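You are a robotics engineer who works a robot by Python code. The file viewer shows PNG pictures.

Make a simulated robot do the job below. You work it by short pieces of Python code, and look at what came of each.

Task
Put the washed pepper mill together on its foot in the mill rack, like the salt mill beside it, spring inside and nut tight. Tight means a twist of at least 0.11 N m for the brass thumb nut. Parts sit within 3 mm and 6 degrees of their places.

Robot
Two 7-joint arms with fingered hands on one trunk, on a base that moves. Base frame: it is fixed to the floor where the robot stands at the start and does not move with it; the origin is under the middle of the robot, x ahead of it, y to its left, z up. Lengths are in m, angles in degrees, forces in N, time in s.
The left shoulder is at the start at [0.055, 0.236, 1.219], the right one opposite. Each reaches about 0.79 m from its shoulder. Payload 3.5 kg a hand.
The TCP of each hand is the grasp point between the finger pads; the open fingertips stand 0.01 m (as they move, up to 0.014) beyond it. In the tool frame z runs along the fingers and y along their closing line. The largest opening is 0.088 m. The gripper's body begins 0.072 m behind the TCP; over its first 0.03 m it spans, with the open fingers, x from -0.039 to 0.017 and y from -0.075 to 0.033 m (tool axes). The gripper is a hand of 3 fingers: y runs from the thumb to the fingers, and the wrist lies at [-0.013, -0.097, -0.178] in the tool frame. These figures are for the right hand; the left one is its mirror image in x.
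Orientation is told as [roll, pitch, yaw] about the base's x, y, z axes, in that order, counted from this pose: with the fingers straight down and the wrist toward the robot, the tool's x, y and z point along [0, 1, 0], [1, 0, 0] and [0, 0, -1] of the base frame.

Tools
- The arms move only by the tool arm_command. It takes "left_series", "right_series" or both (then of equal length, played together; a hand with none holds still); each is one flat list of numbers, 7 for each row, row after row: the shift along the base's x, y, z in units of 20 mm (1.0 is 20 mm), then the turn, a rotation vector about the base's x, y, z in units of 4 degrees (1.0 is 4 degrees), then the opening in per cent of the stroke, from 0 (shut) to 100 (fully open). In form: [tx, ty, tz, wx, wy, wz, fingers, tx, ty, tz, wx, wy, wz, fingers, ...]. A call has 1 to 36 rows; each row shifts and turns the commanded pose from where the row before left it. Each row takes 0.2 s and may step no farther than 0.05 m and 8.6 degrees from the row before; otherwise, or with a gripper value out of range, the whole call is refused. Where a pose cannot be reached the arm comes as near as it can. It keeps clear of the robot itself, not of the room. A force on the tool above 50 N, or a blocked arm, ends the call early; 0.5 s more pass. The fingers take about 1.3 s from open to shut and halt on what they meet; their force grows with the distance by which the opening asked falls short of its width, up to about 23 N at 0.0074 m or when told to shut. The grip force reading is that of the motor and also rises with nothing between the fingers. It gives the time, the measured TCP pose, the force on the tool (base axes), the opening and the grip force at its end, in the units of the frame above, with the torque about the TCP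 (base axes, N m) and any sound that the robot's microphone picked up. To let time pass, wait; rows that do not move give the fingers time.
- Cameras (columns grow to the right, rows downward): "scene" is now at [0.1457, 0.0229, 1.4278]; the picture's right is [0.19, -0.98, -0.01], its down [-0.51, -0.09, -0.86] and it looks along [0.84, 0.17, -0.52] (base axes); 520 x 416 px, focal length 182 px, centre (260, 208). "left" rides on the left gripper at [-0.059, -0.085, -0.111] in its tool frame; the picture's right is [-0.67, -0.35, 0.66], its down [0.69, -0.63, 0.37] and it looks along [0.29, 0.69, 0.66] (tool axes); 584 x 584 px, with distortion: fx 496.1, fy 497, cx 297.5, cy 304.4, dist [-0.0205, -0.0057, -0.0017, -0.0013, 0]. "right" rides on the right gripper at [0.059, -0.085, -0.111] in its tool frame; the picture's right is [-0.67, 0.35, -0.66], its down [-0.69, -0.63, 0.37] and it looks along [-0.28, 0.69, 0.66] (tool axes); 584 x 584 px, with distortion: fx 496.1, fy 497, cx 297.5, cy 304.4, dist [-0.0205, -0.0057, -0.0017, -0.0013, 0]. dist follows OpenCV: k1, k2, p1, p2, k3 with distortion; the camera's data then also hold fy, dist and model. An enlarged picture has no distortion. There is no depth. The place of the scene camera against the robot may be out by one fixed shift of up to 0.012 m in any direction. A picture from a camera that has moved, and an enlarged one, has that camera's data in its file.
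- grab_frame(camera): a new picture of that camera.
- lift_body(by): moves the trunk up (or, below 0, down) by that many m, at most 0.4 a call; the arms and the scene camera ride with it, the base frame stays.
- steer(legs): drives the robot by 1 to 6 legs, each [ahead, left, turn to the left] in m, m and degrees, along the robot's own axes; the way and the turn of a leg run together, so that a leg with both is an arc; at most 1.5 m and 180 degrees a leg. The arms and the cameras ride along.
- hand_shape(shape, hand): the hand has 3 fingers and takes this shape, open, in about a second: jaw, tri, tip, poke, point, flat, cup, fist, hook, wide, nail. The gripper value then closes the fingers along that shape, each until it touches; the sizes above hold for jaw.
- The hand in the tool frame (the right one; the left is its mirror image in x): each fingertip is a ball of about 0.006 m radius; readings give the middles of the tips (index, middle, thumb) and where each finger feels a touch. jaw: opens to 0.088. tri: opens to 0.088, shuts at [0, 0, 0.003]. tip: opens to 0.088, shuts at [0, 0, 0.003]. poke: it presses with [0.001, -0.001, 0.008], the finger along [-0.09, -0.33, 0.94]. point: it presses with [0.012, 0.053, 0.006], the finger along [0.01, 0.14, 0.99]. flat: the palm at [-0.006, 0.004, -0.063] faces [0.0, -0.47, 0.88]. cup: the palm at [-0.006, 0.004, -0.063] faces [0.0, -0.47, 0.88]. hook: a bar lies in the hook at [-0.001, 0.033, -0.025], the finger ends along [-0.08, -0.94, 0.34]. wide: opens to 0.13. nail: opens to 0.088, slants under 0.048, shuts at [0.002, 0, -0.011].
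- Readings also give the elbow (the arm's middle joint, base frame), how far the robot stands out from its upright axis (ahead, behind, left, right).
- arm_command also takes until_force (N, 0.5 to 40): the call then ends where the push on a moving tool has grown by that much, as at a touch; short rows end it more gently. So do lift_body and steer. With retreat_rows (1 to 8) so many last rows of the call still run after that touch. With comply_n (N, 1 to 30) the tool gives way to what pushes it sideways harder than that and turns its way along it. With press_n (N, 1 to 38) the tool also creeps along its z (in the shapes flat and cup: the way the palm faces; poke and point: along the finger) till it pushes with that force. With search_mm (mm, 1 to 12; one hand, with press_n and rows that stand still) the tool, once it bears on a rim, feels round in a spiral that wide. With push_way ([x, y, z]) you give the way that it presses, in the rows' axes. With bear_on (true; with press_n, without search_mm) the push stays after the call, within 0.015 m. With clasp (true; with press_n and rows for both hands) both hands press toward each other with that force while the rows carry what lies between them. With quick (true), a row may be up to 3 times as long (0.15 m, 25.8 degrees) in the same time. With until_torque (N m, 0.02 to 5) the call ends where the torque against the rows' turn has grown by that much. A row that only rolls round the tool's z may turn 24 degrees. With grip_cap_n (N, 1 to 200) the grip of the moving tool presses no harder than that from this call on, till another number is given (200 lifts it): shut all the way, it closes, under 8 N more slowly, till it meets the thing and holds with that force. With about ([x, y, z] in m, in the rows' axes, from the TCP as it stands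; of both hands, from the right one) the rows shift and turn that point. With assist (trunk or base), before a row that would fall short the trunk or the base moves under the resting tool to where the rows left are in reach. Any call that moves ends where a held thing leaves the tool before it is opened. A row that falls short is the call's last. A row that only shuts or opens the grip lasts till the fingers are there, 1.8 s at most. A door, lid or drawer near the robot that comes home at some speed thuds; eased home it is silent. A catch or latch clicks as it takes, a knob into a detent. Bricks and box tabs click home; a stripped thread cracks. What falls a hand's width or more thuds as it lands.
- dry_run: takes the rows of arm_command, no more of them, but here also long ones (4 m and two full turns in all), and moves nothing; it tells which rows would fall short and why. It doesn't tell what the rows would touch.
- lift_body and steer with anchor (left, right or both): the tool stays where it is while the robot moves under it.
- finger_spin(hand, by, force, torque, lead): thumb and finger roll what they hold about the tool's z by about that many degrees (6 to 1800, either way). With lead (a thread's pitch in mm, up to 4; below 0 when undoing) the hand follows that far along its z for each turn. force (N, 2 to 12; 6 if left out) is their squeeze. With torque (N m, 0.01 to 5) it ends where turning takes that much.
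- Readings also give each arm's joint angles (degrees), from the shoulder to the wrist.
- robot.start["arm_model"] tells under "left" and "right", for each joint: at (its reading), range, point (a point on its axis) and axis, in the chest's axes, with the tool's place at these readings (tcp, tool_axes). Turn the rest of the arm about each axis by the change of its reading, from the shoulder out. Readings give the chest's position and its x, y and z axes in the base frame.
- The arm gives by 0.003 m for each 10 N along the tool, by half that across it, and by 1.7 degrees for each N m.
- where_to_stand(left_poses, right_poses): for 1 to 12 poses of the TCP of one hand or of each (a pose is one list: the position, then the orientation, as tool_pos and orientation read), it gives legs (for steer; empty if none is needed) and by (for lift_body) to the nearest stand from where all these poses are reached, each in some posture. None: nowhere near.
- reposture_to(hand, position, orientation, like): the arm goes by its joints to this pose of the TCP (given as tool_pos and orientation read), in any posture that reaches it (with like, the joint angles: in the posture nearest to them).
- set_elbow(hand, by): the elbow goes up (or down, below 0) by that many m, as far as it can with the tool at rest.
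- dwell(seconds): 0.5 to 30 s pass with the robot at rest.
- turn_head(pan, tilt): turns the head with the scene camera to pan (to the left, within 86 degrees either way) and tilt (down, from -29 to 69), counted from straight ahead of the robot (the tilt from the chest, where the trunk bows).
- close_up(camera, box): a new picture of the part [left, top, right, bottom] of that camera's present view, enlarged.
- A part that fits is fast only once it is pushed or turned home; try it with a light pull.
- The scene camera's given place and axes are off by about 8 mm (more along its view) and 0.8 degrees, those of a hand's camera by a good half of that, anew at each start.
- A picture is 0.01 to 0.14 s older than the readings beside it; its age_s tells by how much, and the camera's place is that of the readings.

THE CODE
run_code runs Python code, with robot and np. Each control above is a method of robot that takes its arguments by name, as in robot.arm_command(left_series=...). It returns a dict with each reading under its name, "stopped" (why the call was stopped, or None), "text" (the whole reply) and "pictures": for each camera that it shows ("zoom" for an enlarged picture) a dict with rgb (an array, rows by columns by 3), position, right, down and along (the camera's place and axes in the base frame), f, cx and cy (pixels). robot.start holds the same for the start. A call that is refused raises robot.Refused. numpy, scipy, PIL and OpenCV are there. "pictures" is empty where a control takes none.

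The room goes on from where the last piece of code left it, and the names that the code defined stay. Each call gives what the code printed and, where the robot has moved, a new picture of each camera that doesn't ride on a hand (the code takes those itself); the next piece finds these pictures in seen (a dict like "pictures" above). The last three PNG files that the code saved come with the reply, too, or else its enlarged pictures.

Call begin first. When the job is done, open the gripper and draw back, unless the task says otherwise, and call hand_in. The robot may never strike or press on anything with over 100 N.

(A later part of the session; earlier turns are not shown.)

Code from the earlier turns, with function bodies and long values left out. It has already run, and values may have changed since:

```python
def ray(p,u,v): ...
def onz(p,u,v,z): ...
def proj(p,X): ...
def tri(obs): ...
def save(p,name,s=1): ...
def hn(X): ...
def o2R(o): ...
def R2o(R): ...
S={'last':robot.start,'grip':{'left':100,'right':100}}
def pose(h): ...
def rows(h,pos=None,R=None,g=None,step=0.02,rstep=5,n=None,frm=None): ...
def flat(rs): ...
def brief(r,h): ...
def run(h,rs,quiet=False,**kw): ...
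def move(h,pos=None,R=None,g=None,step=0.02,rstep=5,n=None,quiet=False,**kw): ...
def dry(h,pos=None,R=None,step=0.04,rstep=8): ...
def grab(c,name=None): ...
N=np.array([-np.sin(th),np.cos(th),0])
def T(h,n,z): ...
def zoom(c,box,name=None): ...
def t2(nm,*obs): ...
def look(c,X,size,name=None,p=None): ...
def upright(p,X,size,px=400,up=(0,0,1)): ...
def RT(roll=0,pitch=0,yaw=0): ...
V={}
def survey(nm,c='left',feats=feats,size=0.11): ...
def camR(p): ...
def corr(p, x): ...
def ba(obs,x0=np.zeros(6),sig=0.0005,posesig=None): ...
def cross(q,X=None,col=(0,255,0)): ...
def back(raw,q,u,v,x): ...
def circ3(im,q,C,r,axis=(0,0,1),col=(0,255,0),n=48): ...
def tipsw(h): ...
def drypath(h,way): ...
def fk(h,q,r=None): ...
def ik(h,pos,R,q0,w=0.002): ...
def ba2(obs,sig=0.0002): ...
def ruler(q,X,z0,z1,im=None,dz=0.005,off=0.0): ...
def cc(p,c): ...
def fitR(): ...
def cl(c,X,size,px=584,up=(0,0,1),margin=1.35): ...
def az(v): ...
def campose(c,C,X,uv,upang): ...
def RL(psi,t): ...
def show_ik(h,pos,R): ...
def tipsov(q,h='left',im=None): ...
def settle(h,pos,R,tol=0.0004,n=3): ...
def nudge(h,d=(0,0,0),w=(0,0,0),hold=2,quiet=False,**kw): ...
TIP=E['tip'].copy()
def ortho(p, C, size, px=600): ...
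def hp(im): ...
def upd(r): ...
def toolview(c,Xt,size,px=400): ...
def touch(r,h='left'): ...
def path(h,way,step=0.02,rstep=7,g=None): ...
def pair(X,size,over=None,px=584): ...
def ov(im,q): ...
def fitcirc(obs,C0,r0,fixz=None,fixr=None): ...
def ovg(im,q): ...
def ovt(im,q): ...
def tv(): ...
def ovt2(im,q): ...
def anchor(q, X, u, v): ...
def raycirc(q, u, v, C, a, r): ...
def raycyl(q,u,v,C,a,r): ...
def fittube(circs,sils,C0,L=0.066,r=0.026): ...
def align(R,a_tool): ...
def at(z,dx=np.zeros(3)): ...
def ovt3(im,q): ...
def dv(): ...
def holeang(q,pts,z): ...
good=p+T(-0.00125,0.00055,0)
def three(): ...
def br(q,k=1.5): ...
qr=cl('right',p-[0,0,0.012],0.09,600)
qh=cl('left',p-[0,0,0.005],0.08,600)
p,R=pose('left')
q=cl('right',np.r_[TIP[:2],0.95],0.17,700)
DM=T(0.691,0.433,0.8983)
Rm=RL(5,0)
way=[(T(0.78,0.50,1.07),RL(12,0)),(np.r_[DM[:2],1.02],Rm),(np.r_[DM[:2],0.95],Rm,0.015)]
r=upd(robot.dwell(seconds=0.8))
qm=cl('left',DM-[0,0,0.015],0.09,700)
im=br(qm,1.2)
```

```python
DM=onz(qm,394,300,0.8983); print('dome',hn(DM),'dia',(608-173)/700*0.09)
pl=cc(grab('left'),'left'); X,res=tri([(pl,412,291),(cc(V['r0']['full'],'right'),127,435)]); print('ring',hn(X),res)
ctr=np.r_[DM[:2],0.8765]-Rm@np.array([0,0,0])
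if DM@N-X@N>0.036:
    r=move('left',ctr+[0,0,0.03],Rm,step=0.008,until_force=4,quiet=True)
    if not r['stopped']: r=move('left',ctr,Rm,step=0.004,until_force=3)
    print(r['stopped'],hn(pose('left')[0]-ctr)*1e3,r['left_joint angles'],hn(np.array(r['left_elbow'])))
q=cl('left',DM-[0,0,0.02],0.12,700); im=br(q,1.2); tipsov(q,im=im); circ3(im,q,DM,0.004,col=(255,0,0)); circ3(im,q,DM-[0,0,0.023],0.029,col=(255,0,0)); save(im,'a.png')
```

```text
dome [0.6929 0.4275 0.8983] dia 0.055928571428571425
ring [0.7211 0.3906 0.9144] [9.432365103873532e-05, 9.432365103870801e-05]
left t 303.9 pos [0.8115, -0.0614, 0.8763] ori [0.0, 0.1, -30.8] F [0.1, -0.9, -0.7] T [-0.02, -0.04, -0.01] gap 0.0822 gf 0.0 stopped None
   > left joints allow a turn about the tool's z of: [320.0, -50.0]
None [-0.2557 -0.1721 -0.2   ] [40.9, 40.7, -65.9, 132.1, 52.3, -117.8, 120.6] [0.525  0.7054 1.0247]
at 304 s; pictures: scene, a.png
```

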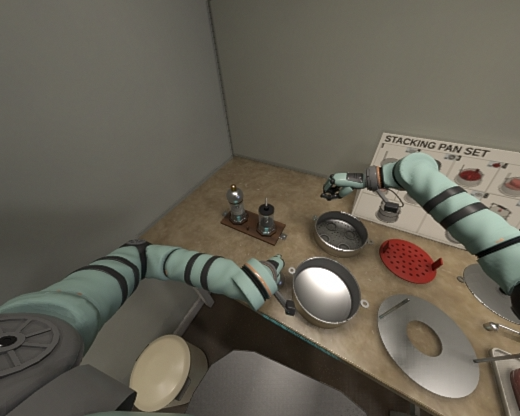

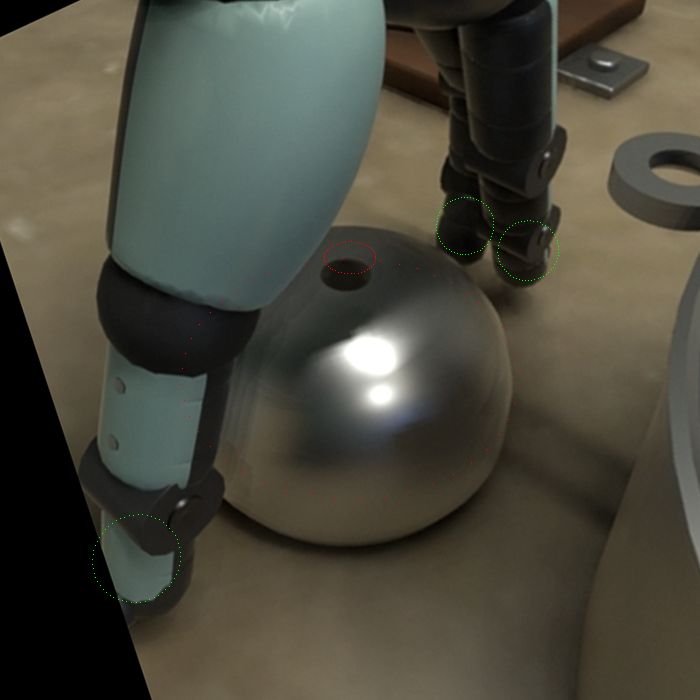

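```python
nudge('left',T(-0.001,0,-0.0022),until_force=3)
r=run('left',[[0]*6+[0]]*3,grip_cap_n=9); r=upd(robot.dwell(seconds=0.8)); touch(r)
def dv(): return br(toolview('left',[0,0,0.0],0.09),1.2)
ims=[dv()]; p,R=pose('left'); pm0=(p,R); print(hn(p))
r=move('left',p+[0,0,0.007],step=0.003); touch(r); ims.append(dv())
r=upd(robot.dwell(seconds=5)); touch(r); print(r['left_mean force']); ims.append(dv())
save(np.hstack(ims),'a.png')
```

```text
asked [-1.  -0.  -2.2] went [-0.9929 -0.845  -1.3   ] rot [0. 0. 0.] at [0.6916 0.4265 0.875 ] None
left t 306.6 pos [0.8103, -0.0615, 0.8748] ori [0.0, 0.1, -30.8] F [0.3, 0.6, 0.2] T [-0.03, -0.02, 0.0] gap 0.0518 gf 8.6 stopped None
   > left_touch: [[-0.0062, 0.0318, 0.0031], [0.0069, 0.0319, 0.0031], [0.0001, -0.0247, 0.0022]]
   > left joints allow a turn about the tool's z of: [320.0, -30.0]
t 307.4 gap 0.0521 gf 8.7 ['left_touch: [[-0.0058, 0.0313, 0.0031], [0.007, 0.0318, 0.0028], [-0.0001, -0.0257, 0.0022]]'] tips [[-0.0075, 0.0353, 0.0027], [0.0069, 0.0364, 0.0023], [0.0001, -0.0287, 0.0021]]
[0.6917 0.4265 0.8748]
left t 308.5 pos [0.8114, -0.0608, 0.8813] ori [-0.1, 0.1, -30.8] F [0.3, 0.0, -0.9] T [0.01, 0.02, 0.01] gap 0.0521 gf 8.7 stopped None
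   > left_touch: [[-0.0067, 0.0305, 0.0031], [0.0074, 0.0318, 0.0037], [0.0004, -0.0247, 0.0022]]
   > left joints allow a turn about the tool's z of: [320.0, -20.0]
t 308.5 gap 0.0521 gf 8.7 ['left_touch: [[-0.0067, 0.0305, 0.0031], [0.0074, 0.0318, 0.0037], [0.0004, -0.0247, 0.0022]]'] tips [[-0.0075, 0.0353, 0.0027], [0.0069, 0.0364, 0.0023], [0.0001, -0.0287, 0.0021]]
t 313.5 gap 0.0513 gf 8.9 ['left_touch: [[-0.0057, 0.0306, 0.0034], [0.007, 0.0316, 0.0033], [0.0007, -0.0247, 0.0021]]'] tips [[-0.0075, 0.0353, 0.0027], [0.0069, 0.0364, 0.0023], [0.0001, -0.0287, 0.0021]]
[0.06, 0.01, -0.89]
at 313 s; pictures: scene, a.png
```

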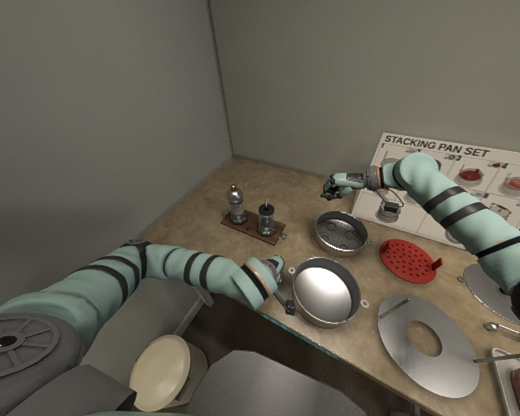

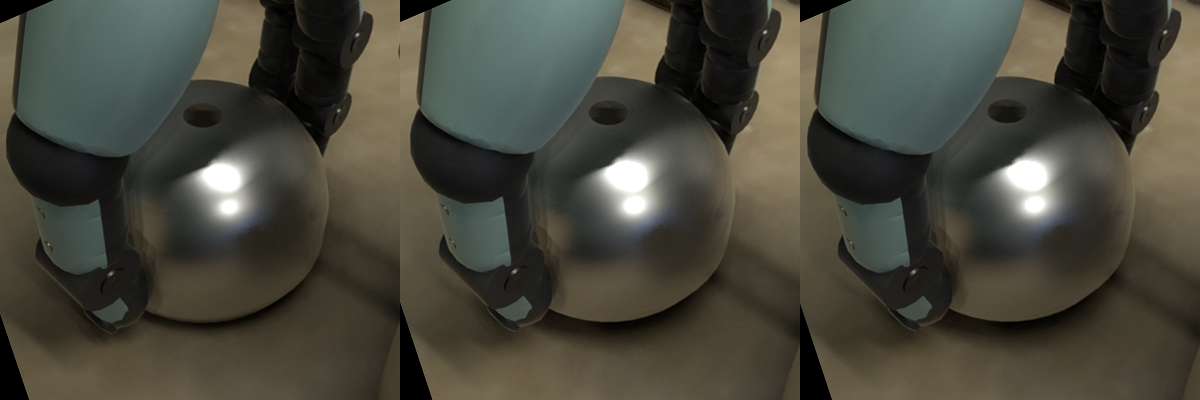

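```python
Rm2=RL(15,0); p,R=pose('left'); Mt=np.array([0,0.0032,0])
hov=np.r_[TIP[:2],1.043]-Rm2@Mt
way=[(np.r_[p[:2],0.96],Rm,0.015),(T(0.76,0.48,1.055),RL(10,0)),(T(0.83,0.528,1.058),Rm2),(hov,Rm2,0.008)]
r=run('left',path('left',way,step=0.02)+[[0]*6+[0]]*3); touch(r); print(hn(pose('left')[0]-hov)*1e3)
def three2(zr=0.012,size=0.09):
    qr=cl('right',TIP+[0,0,zr],size,600); ql=cl('left',TIP+[0,0,zr],size,600); pz=zoom('scene',[240,178,295,222])
    save(np.hstack([br(qr,1.3),br(ql,1.3)]),'a.png'); save(br(pz,1.3),'b.png',1.5); print('az',az(qr['along']),az(ql['along'])); return qr,ql,pz
q3=three2()
```

```text
left t 318.5 pos [0.9994, -0.0672, 1.042] ori [-0.1, 0.2, -20.7] F [-0.1, 0.3, -0.8] T [-0.03, 0.0, 0.02] gap 0.0515 gf 9.1 stopped None
   > left_touch: [[-0.0053, 0.0308, 0.0024], [0.0065, 0.0313, 0.0029], [0.0012, -0.0251, 0.0013]]
   > left joints allow a turn about the tool's z of: [140.0, -40.0]
t 318.5 gap 0.0515 gf 9.1 ['left_touch: [[-0.0053, 0.0308, 0.0024], [0.0065, 0.0313, 0.0029], [0.0012, -0.0251, 0.0013]]'] tips [[-0.0075, 0.0353, 0.0027], [0.0069, 0.0364, 0.0023], [0.001, -0.0279, 0.0017]]
[-0.0823  0.2357 -1.    ]
az 96.38641579582723 52.660824448568306
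at 319 s; pictures: scene, a.png, b.png
```

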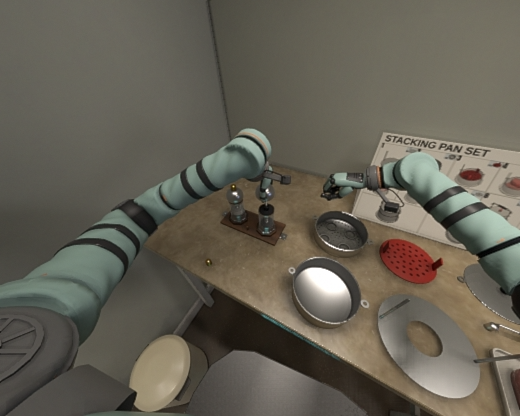

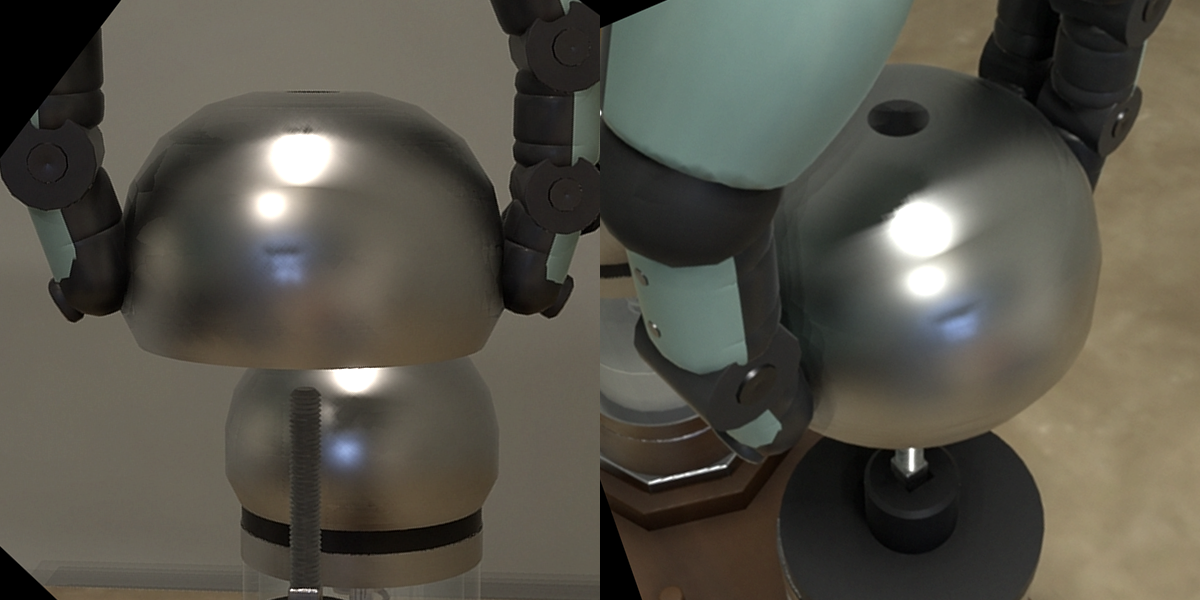

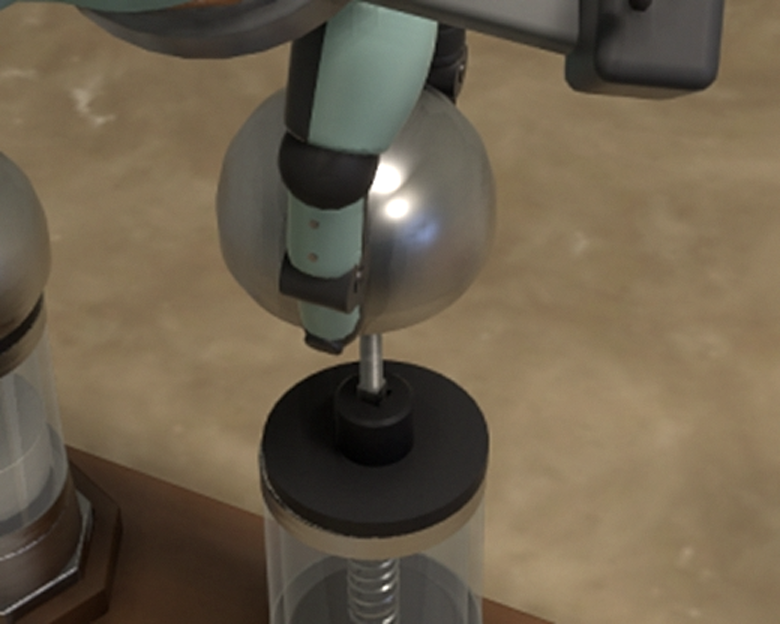

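```python
p,R=pose('left'); good=p+T(-0.0006,-0.0034,0)
r=run('left',[list(T(-0.0006,-0.0034,-0.003)/2/0.02)+[0,0,0,0]]*2+[[0,0,-0.003/0.02,0,0,0,0]]*2+[[0]*7]*2,until_force=2.5); print(hn(pose('left')[0]-good)*1e3)
q3=three2(0.008)
```

```text
left t 320.1 pos [0.9971, -0.07, 1.0335] ori [-0.1, 0.2, -20.7] F [0.1, 0.7, -0.8] T [0.01, 0.0, 0.01] gap 0.0516 gf 8.9 stopped None
   > left_touch: [[-0.0049, 0.032, 0.0023], [0.0068, 0.0318, 0.004], [0.0002, -0.0247, 0.0021]]
   > left joints allow a turn about the tool's z of: [140.0, -40.0]
[ 0.3851 -0.2172 -8.5   ]
az 96.39618539584131 53.67942642973828
at 320 s; pictures: scene, a.png, b.png
```

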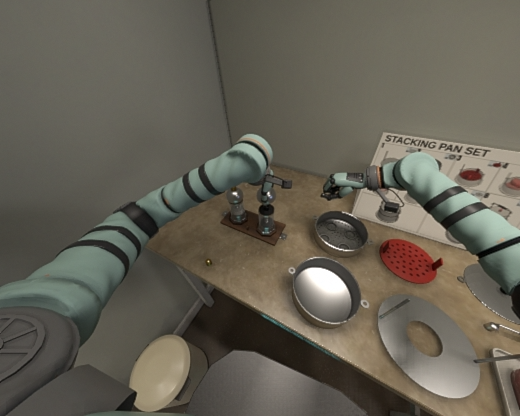

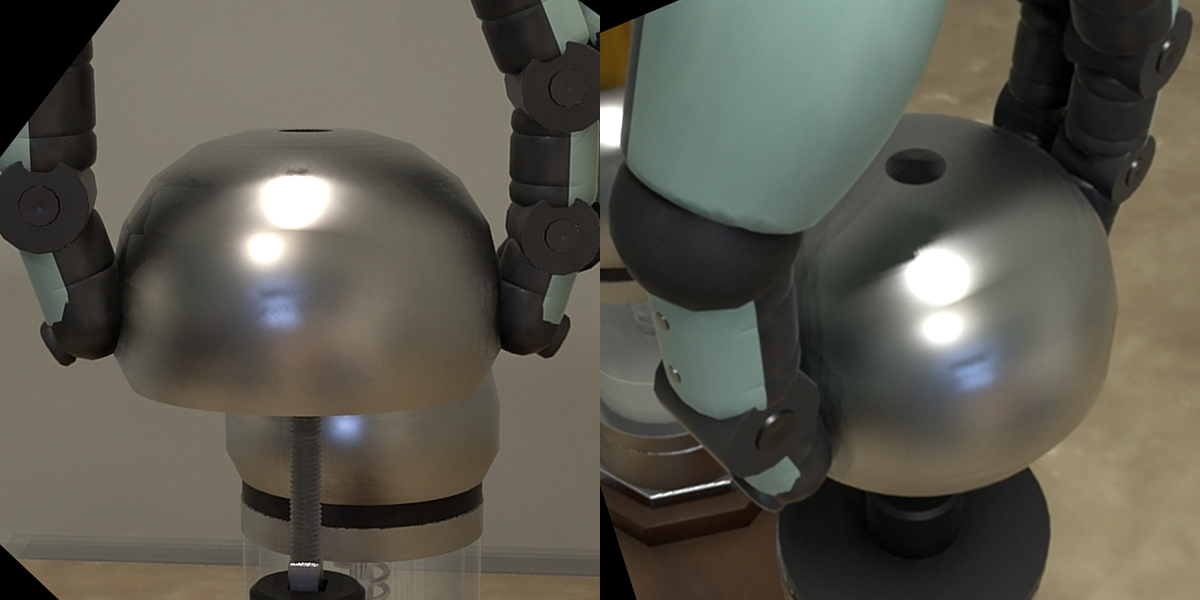

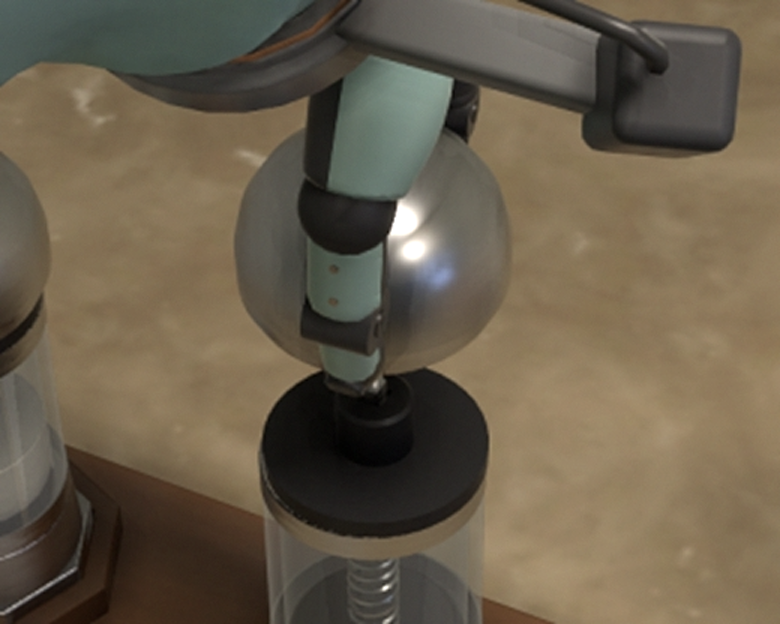

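```python
r=run('left',[list(T(0,0.0003,-0.003)/0.02)+[0,0,0,0]]+[[0,0,-0.0025/0.02,0,0,0,0]]*22,until_force=3); r=upd(robot.dwell(seconds=0.6)); touch(r); print(r['left_mean force'],hn(pose('left')[0]))
q3=three2(-0.025,0.1)
```

```text
left t 324.7 pos [0.9971, -0.0712, 0.9878] ori [-0.1, 0.1, -20.7] F [-0.8, -0.1, 0.2] T [-0.05, -0.04, -0.02] gap 0.0511 gf 8.6 stopped stopped in row 21 (left hand): the force on the tool changed by as much as was asked; the commanded pose now lies on the row's line, as far along as the tool got
   > left_touch: [[-0.0039, 0.0318, 0.0032], [0.0067, 0.0316, 0.0029], [0.0003, -0.025, 0.002]]
   > left joints allow a turn about the tool's z of: [160.0, -40.0]
   > stopped in row 21 (left hand): the force on the tool changed by as much as was asked; the commanded pose now lies on the row's line, as far along as the tool got
t 325.3 gap 0.0511 gf 9.7 ['left_touch: [[-0.0062, 0.0327, 0.0035], [0.007, 0.0318, 0.0031], [0.0001, -0.0252, 0.0018]]'] tips [[-0.0075, 0.0353, 0.0027], [0.0069, 0.0364, 0.0023], [0.0002, -0.0289, 0.0014]]
[-0.12, 0.17, -0.3] [0.8484 0.5284 0.9878]
az 96.39623053582456 53.24742625903786
at 325 s; pictures: scene, a.png, b.png
```

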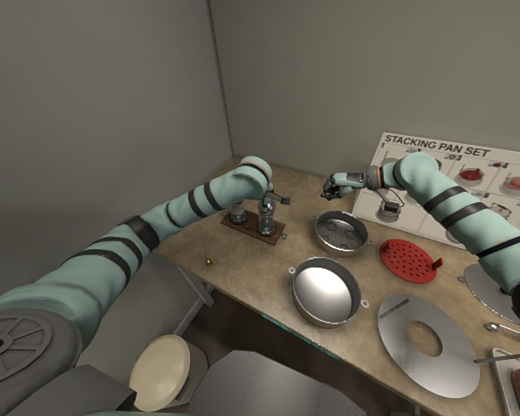

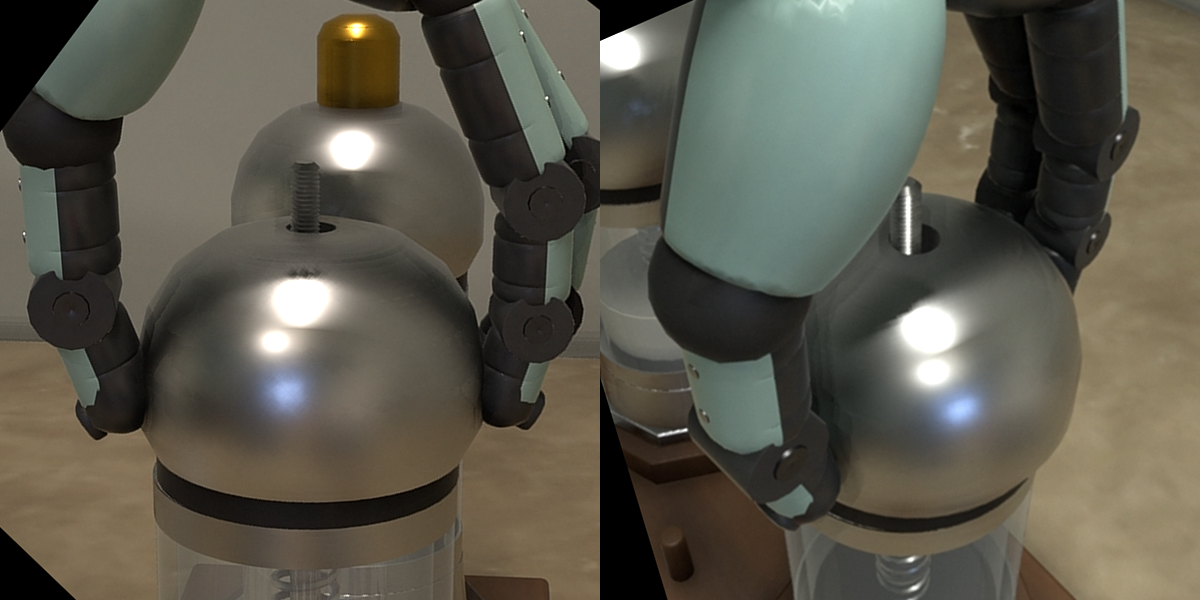

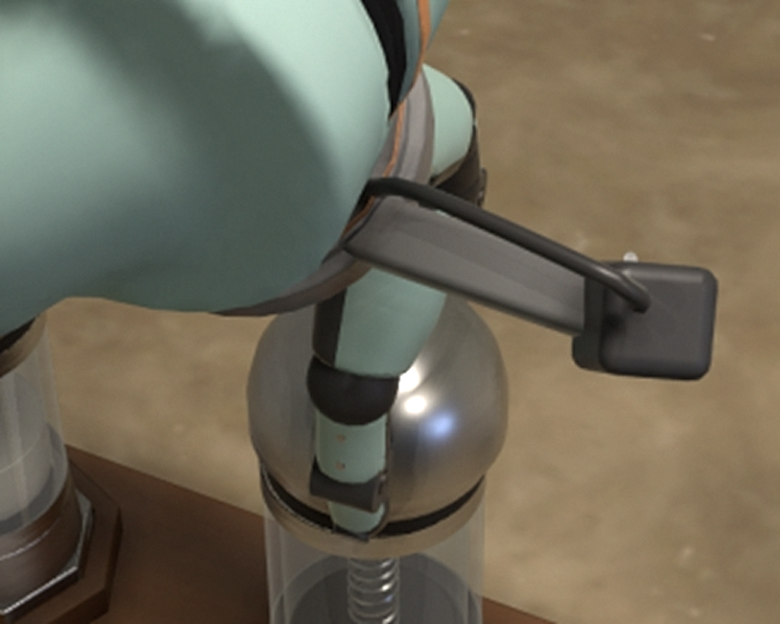

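```python
nudge('left',T(-0.0007,0.0008,0))
r=run('left',[[0]*6+[80]]*2,quiet=True); p,R=pose('left')
r=move('left',p+[0,0,0.075],step=0.012,until_force=6); upd(robot.dwell(seconds=0.6))
qr=cl('right',np.r_[TIP[:2],0.985],0.11,600); ql=cl('left',np.r_[TIP[:2],0.995],0.1,600)
save(np.hstack([br(qr,1.2),cross({**ql,'rgb':br(ql,1.2)},TIP)]),'a.png'); qtip=ql
NT=T(0.6495,0.638,0.881)
for psi in (20,40,60): 
    for z in (0.93,0.876): show_ik('left',np.r_[NT[:2],z],RL(psi,0))
```

```text
asked [-0.7  0.8  0. ] went [-0.11    0.6617 -0.4   ] rot [ 0.0353  0.0935 -0.    ] at [0.8483 0.5291 0.9874] None
left t 330.9 pos [0.9977, -0.0688, 1.0612] ori [-0.1, 0.2, -20.7] F [-0.2, -0.8, -0.1] T [-0.02, -0.01, 0.02] gap 0.0695 gf 0.1 stopped None
   > left joints allow a turn about the tool's z of: [140.0, -40.0]
[0.6495 0.638  0.93  ] [  -1.   40.    0.  141.   63. -118.   78.] 9.47 elbow [0.3308 0.7209 0.972 ] wrist [0.5649 0.6236 1.1073]
[0.6495 0.638  0.876 ] [  7.  74. -34. 138.  44. -85. 103.] 0.0 elbow [0.3541 0.8162 1.1067] wrist [0.5541 0.6168 1.0538]
[0.6495 0.638  0.93  ] [   3.   18.    0.  141.   53. -144.   93.] 9.07 elbow [0.3659 0.6241 0.9179] wrist [0.5791 0.5877 1.1071]
[0.6495 0.638  0.876 ] [  11.   65.  -36.  138.   52. -113.  128.] 0.0 elbow [0.3752 0.7989 1.0671] wrist [0.5671 0.5854 1.0538]
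[0.6495 0.638  0.93  ] [  17.   57.  -27.  141.   91. -159.  169.] 4.85 elbow [0.4069 0.7785 1.0389] wrist [0.588  0.566  1.1068]
[0.6495 0.638  0.876 ] [  12.   51.  -31.  135.   68. -145.  155.] 0.0 elbow [0.3876 0.7597 1.0102] wrist [0.5901 0.5604 1.0538]
at 332 s; pictures: scene, a.png
```

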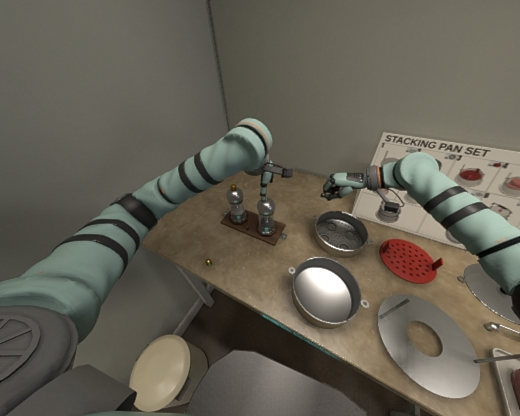

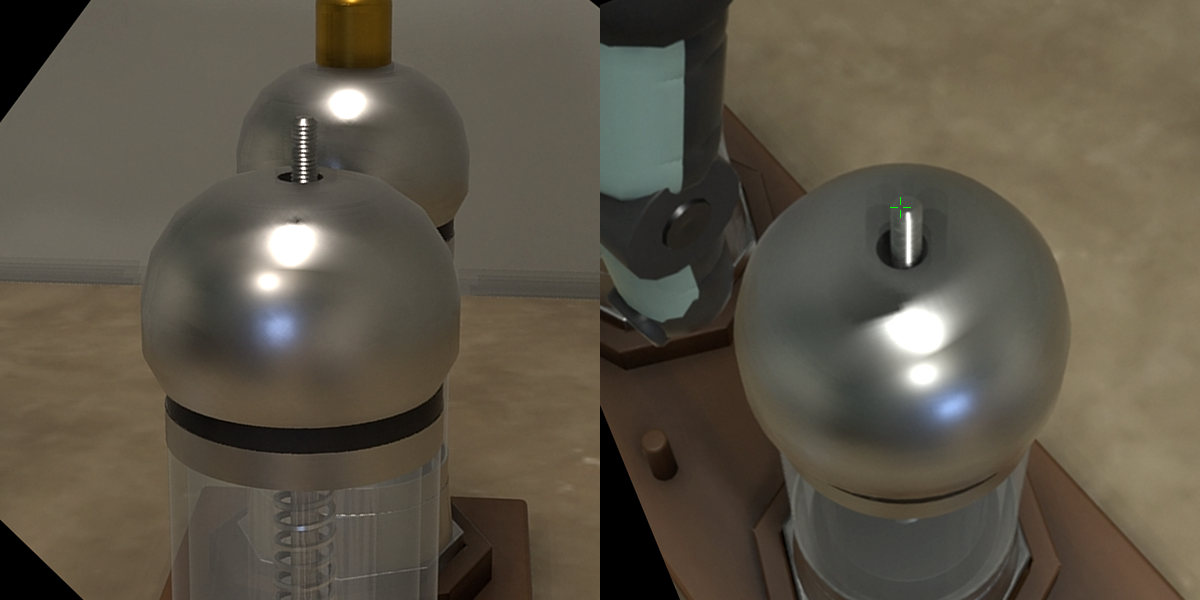

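```python
r=upd(robot.lift_body(by=0.05,anchor='right')); print(r['stopped'],r['chest position'],hn(pose('right')[0]),hn(np.array(r['right_elbow'])),hn(pose('left')[0]))
Rn=RL(25,0)
way=[(T(0.76,0.57,1.07),Rn),(T(0.70,0.63,0.98),Rn),(np.r_[NT[:2],0.915],Rn,0.012)]
drypath('left',[w[:2] for w in way]+[(np.r_[NT[:2],0.875],Rn)])
```

```text
None [0.4422, 0.0315, 1.2568] [0.9245 0.376  1.0259] [0.7102 0.0535 1.1567] [0.8468 0.5307 1.1099]
[2, 4, 5, 6] every row is in reach
left
at 333 s; pictures: scene
```

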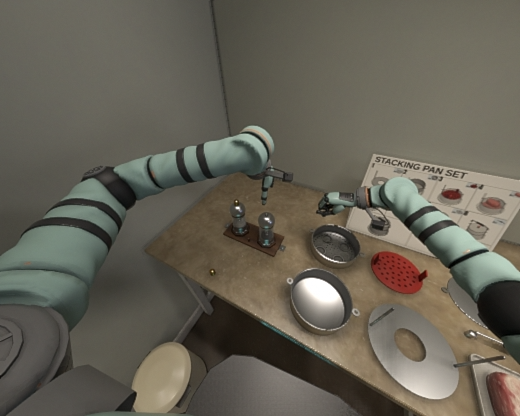

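```python
r=run('left',path('left',way,g=42)); r=upd(robot.dwell(seconds=0.8)); print(r['left_joint angles'],hn(np.array(r['left_elbow'])),r['left_fingertips'],hn(pose('left')[0]))
qn=cl('left',np.r_[NT[:2],0.872],0.05,700); im=br(qn,1.3); circ3(im,qn,np.r_[NT[:2],0.861],0.009,col=(255,0,0)); circ3(im,qn,np.r_[NT[:2],0.879],0.009,col=(255,0,0)); save(im,'a.png')
```

```text
left t 337.5 pos [0.898, 0.1355, 0.9165] ori [0.1, -0.2, -11.1] F [-1.0, -0.4, -0.3] T [0.02, -0.01, 0.01] gap 0.038 gf 0.1 stopped None
   > left joints allow a turn about the tool's z of: [50.0, -40.0]
[26.8, 79.4, -60.5, 136.8, 42.0, -86.4, 121.3] [0.394  0.8246 1.1982] [[-0.0069, 0.0237, 0.0027], [0.0075, 0.0243, 0.0028], [-0.0007, -0.0247, 0.0014]] [0.647  0.6374 0.9167]
at 338 s; pictures: scene, a.png
```

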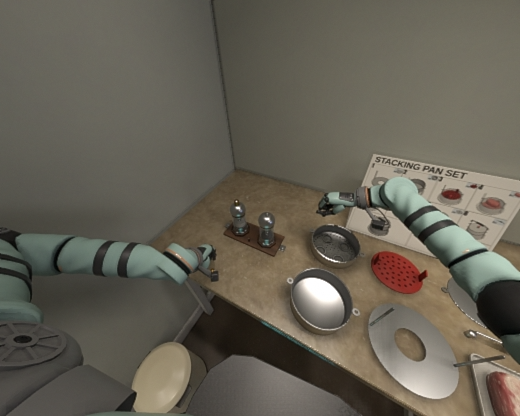

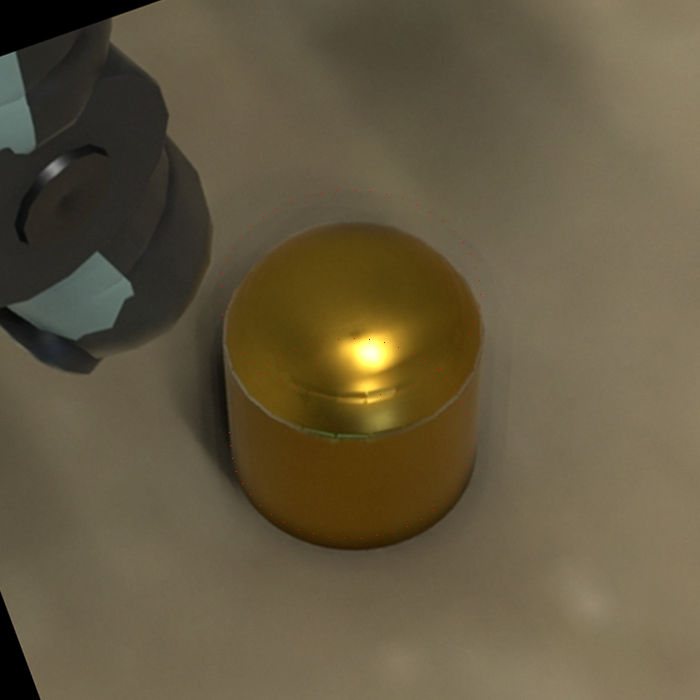

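```python
NT=onz(qn,354,449,0.861); print(hn(NT))
S['grip']['left']=33
r=move('left',np.r_[NT[:2],0.882],Rn,step=0.008,quiet=True,until_force=4)
r=move('left',np.r_[NT[:2],0.865],Rn,step=0.002,until_force=2.5); zt=pose('left')[0][2]; print(hn(pose('left')[0]))
p=pose('left')[0]; nudge('left',np.r_[(NT-p)[:2]*0.6,0.003])
r=run('left',[[0]*6+[0]]*3,grip_cap_n=7,quiet=True); r=upd(robot.dwell(seconds=0.8)); touch(r)
def dv(): return br(toolview('left',[0,0,0.003],0.05),1.4)
ims=[dv()]; p,R=pose('left'); pn0=(p,R); print(hn(p))
r=move('left',p+[0,0,0.006],step=0.003,quiet=True); touch(r); ims.append(dv())
r=upd(robot.dwell(seconds=5)); touch(r); ims.append(dv())
save(np.hstack(ims),'a.png')
```

```text
[0.6492 0.6368 0.861 ]
left t 342.2 pos [0.9006, 0.1331, 0.8694] ori [-0.5, 0.0, -10.9] F [0.1, -0.5, -0.2] T [0.02, -0.02, 0.01] gap 0.0299 gf 0.0 stopped stopped in row 8 (left hand): the force on the tool changed by as much as was asked; the commanded pose now lies on the row's line, as far along as the tool got
   > left joints allow a turn about the tool's z of: [320.0, -90.0]
   > stopped in row 8 (left hand): the force on the tool changed by as much as was asked; the commanded pose now lies on the row's line, as far along as the tool got
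[0.6504 0.637  0.8694]
asked [-0.6809 -0.1676  3.    ] went [-0.4127 -2.154   4.    ] rot [-0.0189 -0.0982  0.    ] at [0.65   0.6349 0.8734] None
t 345.5 gap 0.0107 gf 6.8 ['left_touch: [[-0.0033, 0.0056, 0.0033], [0.0064, 0.0072, 0.0042], [0.0013, -0.0087, 0.0022]]'] tips [[-0.0085, 0.0063, 0.0036], [0.0081, 0.0112, 0.004], [-0.0007, -0.0142, 0.0018]]
[0.65   0.6349 0.8734]
t 346.5 gap 0.0098 gf 7.5 ['left_touch: [[-0.0026, 0.0059, 0.0023], [0.0067, 0.0084, 0.0042], [0.0011, -0.0094, 0.0035]]'] tips [[-0.0066, 0.0074, 0.0034], [0.0081, 0.0112, 0.004], [-0.0009, -0.0125, 0.0032]]
t 351.5 gap 0.0099 gf 6.8 ['left_touch: [[-0.0034, 0.0045, 0.0031], [0.0061, 0.0063, 0.0026], [0.0021, -0.0094, 0.002]]'] tips [[-0.0066, 0.0074, 0.0034], [0.0073, 0.0113, 0.0031], [0.001, -0.0133, 0.0028]]
at 351 s; pictures: scene, a.png
```

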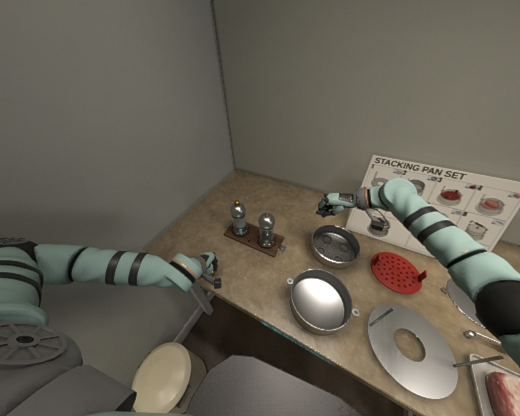

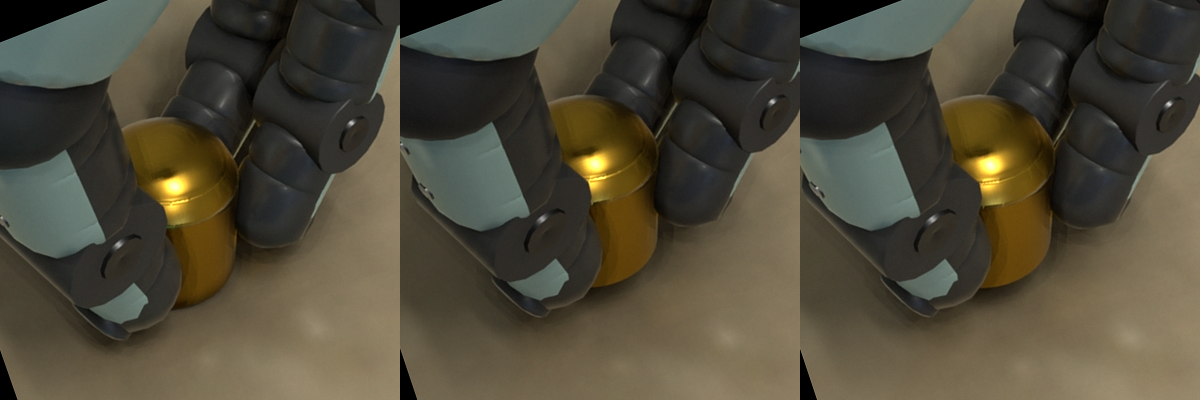

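```python
Rn2=RL(35,0); p,R=pose('left'); Nt=np.array([0.0028,-0.0015,0])
hov=np.r_[TIP[:2],1.039]-Rn2@Nt
way=[(T(0.67,0.63,0.93),Rn,0.015),(T(0.75,0.56,1.05),Rn),(T(0.851,0.525,1.15),Rn2)]
drypath('left',[w[:2] for w in way]+[(hov,Rn2)])
r=run('left',path('left',way,step=0.022)+[[0]*6+[0]]*2); touch(r)
qb=cl('right',pose('left')[0]-[0,0,0.006],0.045,600); save(br(qb,1.7),'c.png')
r=run('left',path('left',[(hov+[0,0,0.015],Rn2),(hov,Rn2,0.005)])+[[0]*6+[0]]*3); touch(r); print(hn(pose('left')[0]-hov)*1e3)
def three3(zr=0.008,size=0.05):
    qr=cl('right',TIP+[0,0,zr],size,600); ql=cl('left',TIP+[0,0,zr],size,600)
    ps=grab('scene'); u,v=proj(ps,TIP+[0,0,zr]); pz=zoom('scene',[u-25,v-22,u+25,v+18])
    save(np.hstack([br(qr,1.4),br(ql,1.4)]),'a.png'); save(br(pz,1.3),'b.png',1.5); print('az',az(qr['along']),az(ql['along']),az(TIP-ps['position'])); return qr,ql,pz
q3=three3()
```

```text
[1, 3, 5, 7] every row is in reach
left 
left t 356.1 pos [0.9957, -0.0776, 1.1516] ori [0.3, 0.0, -0.9] F [0.4, 0.0, -0.7] T [-0.04, 0.01, 0.0] gap 0.0087 gf 7.1 stopped None
   > left_touch: [[-0.0041, 0.0051, 0.0032], [0.0063, 0.0067, 0.0034], [0.0009, -0.0095, 0.0031]]
   > left joints allow a turn about the tool's z of: [150.0, -70.0]
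t 356.1 gap 0.0087 gf 7.1 ['left_touch: [[-0.0041, 0.0051, 0.0032], [0.0063, 0.0067, 0.0034], [0.0009, -0.0095, 0.0031]]'] tips [[-0.008, 0.0079, 0.0027], [0.0073, 0.0113, 0.0031], [-0.0006, -0.0137, 0.0028]]
left t 358.3 pos [1.0042, -0.0709, 1.0376] ori [-0.1, 0.2, -1.4] F [-0.5, 0.1, 0.1] T [-0.04, 0.01, 0.03] gap 0.0091 gf 7.0 stopped None
   > left_touch: [[-0.0032, 0.0066, 0.0026], [0.0058, 0.0069, 0.0028], [0.0016, -0.0096, 0.0012]]
   > left joints allow a turn about the tool's z of: [180.0, -30.0]
t 358.3 gap 0.0091 gf 7.0 ['left_touch: [[-0.0032, 0.0066, 0.0026], [0.0058, 0.0069, 0.0028], [0.0016, -0.0096, 0.0012]]'] tips [[-0.008, 0.0079, 0.0027], [0.0071, 0.0109, 0.003], [-0.001, -0.0137, 0.0018]]
[ 0.0501  0.6687 -1.4   ]
az 96.40370038319368 74.09312447855918 26.450024954527997
at 358 s; pictures: scene, c.png, a.png, b.png
```

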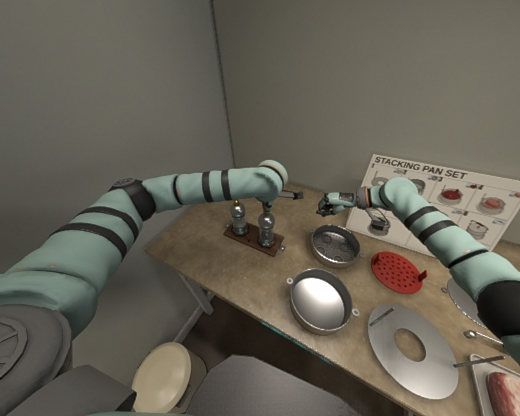

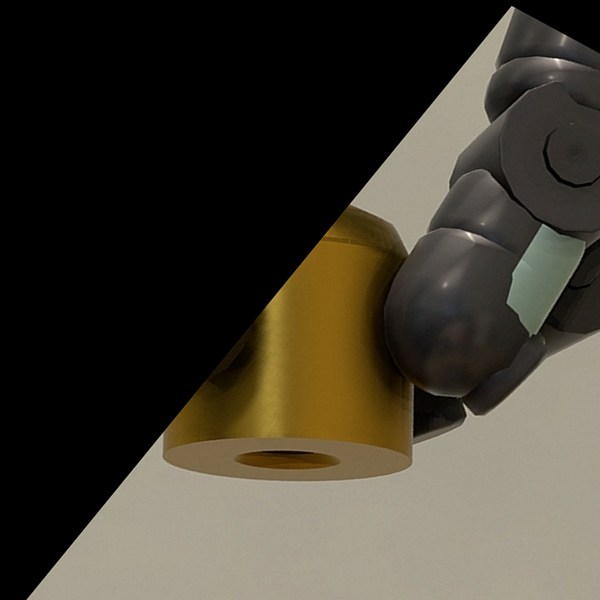

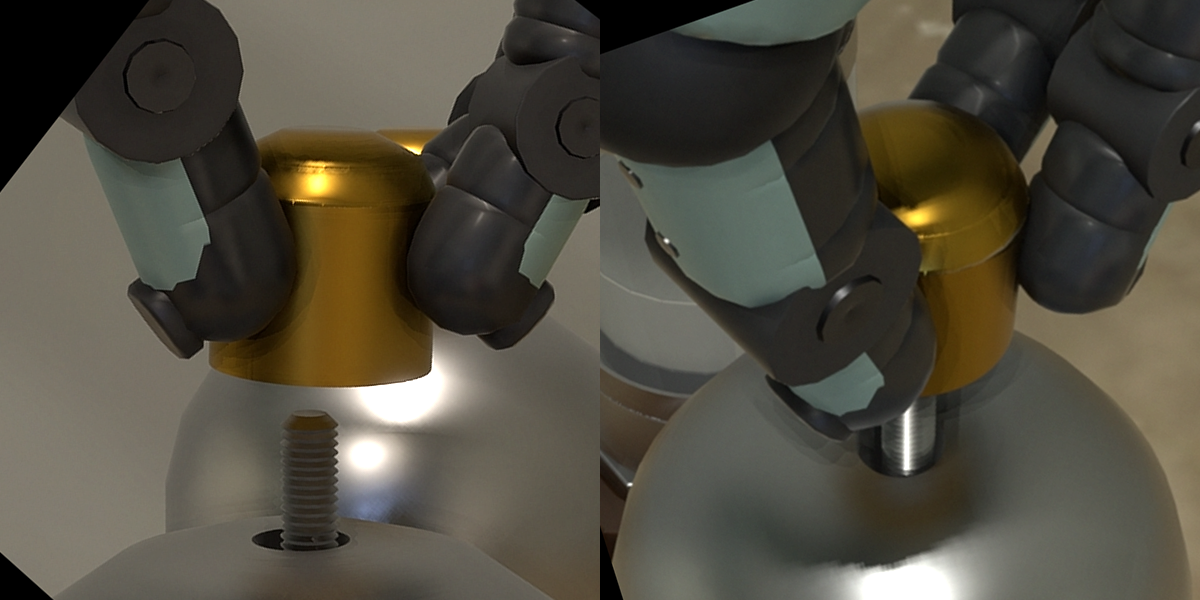

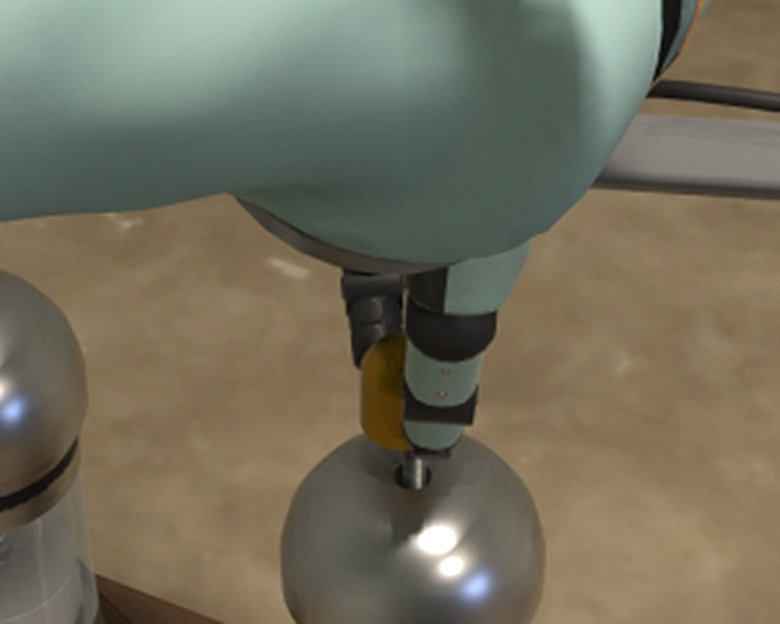

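```python
p,R=pose('left'); good=p+T(-0.00055,-0.0031,0)
r=run('left',[list(T(-0.00055,-0.0031,-0.001)/2/0.02)+[0,0,0,0]]*2+[[0]*7]*2,quiet=True); touch(r); print(hn(pose('left')[0]-good)*1e3)
q3=three3()
```

```text
t 359.2 gap 0.0091 gf 7.4 ['left_touch: [[-0.0028, 0.0057, 0.003], [0.0054, 0.0067, 0.003], [0.0012, -0.0096, 0.0018]]'] tips [[-0.008, 0.0079, 0.0027], [0.0071, 0.0109, 0.003], [-0.001, -0.0137, 0.0018]]
[-1.1205 -0.215   0.1   ]
az 96.43072437093372 74.00769493598806 26.447866611142018
at 359 s; pictures: scene, a.png, b.png
```

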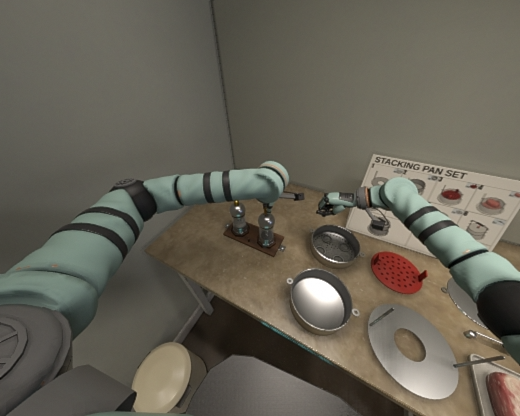

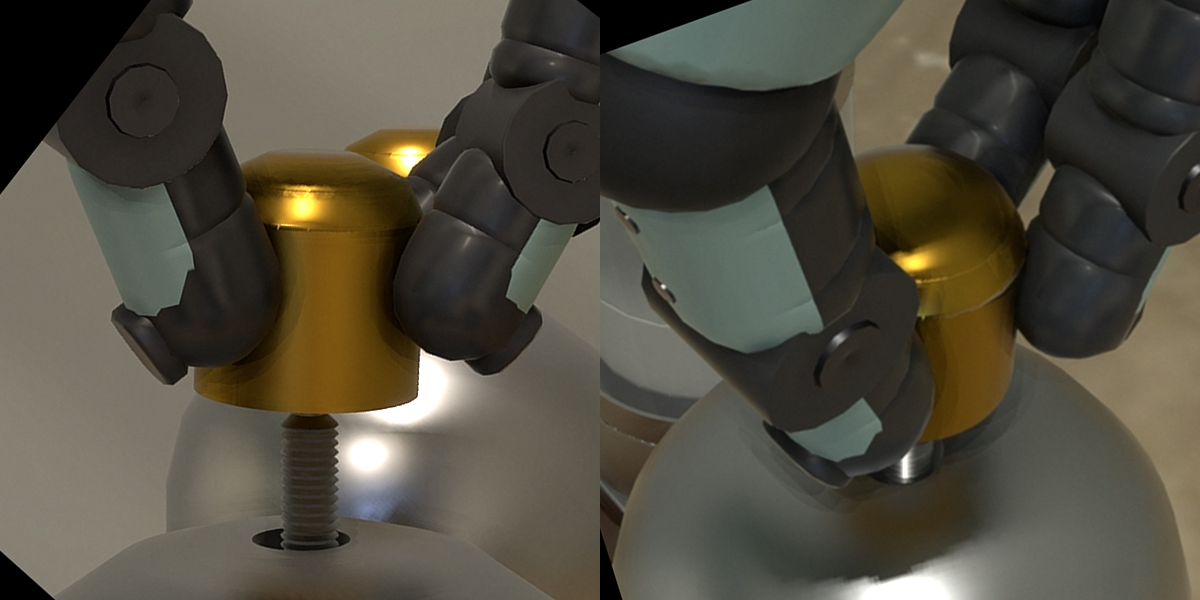

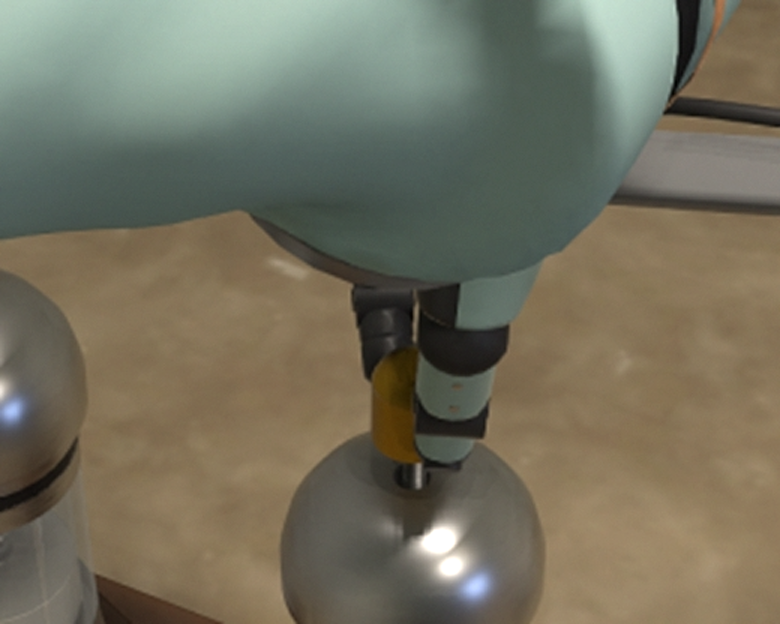

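```python
r=run('left',[[0,0,-0.001/0.02,0,0,0,0]]*10,until_force=2.5); r=upd(robot.dwell(seconds=0.6)); touch(r); print(r['left_mean force'],hn(pose('left')[0]))
q3=three3(0.004)
```

```text
left t 361.4 pos [1.0017, -0.074, 1.0274] ori [0.0, 0.2, -1.4] F [-1.1, -1.1, -0.5] T [-0.03, 0.0, 0.01] gap 0.0096 gf 7.1 stopped None
   > left_touch: [[-0.0031, 0.0052, 0.0028], [0.0062, 0.007, 0.0031], [0.0019, -0.01, 0.0016]]
   > left joints allow a turn about the tool's z of: [190.0, -30.0]
t 362.0 gap 0.0096 gf 7.1 ['left_touch: [[-0.0028, 0.0049, 0.0029], [0.0073, 0.0072, 0.003], [0.0016, -0.0105, 0.0021]]'] tips [[-0.008, 0.0079, 0.0027], [0.0071, 0.0109, 0.003], [0.0012, -0.0139, 0.0022]]
[-0.2, -0.25, -1.52] [0.8539 0.5289 1.0275]
az 96.43077683953221 74.1522195730572 26.445707301003655
at 362 s; pictures: scene, a.png, b.png
```

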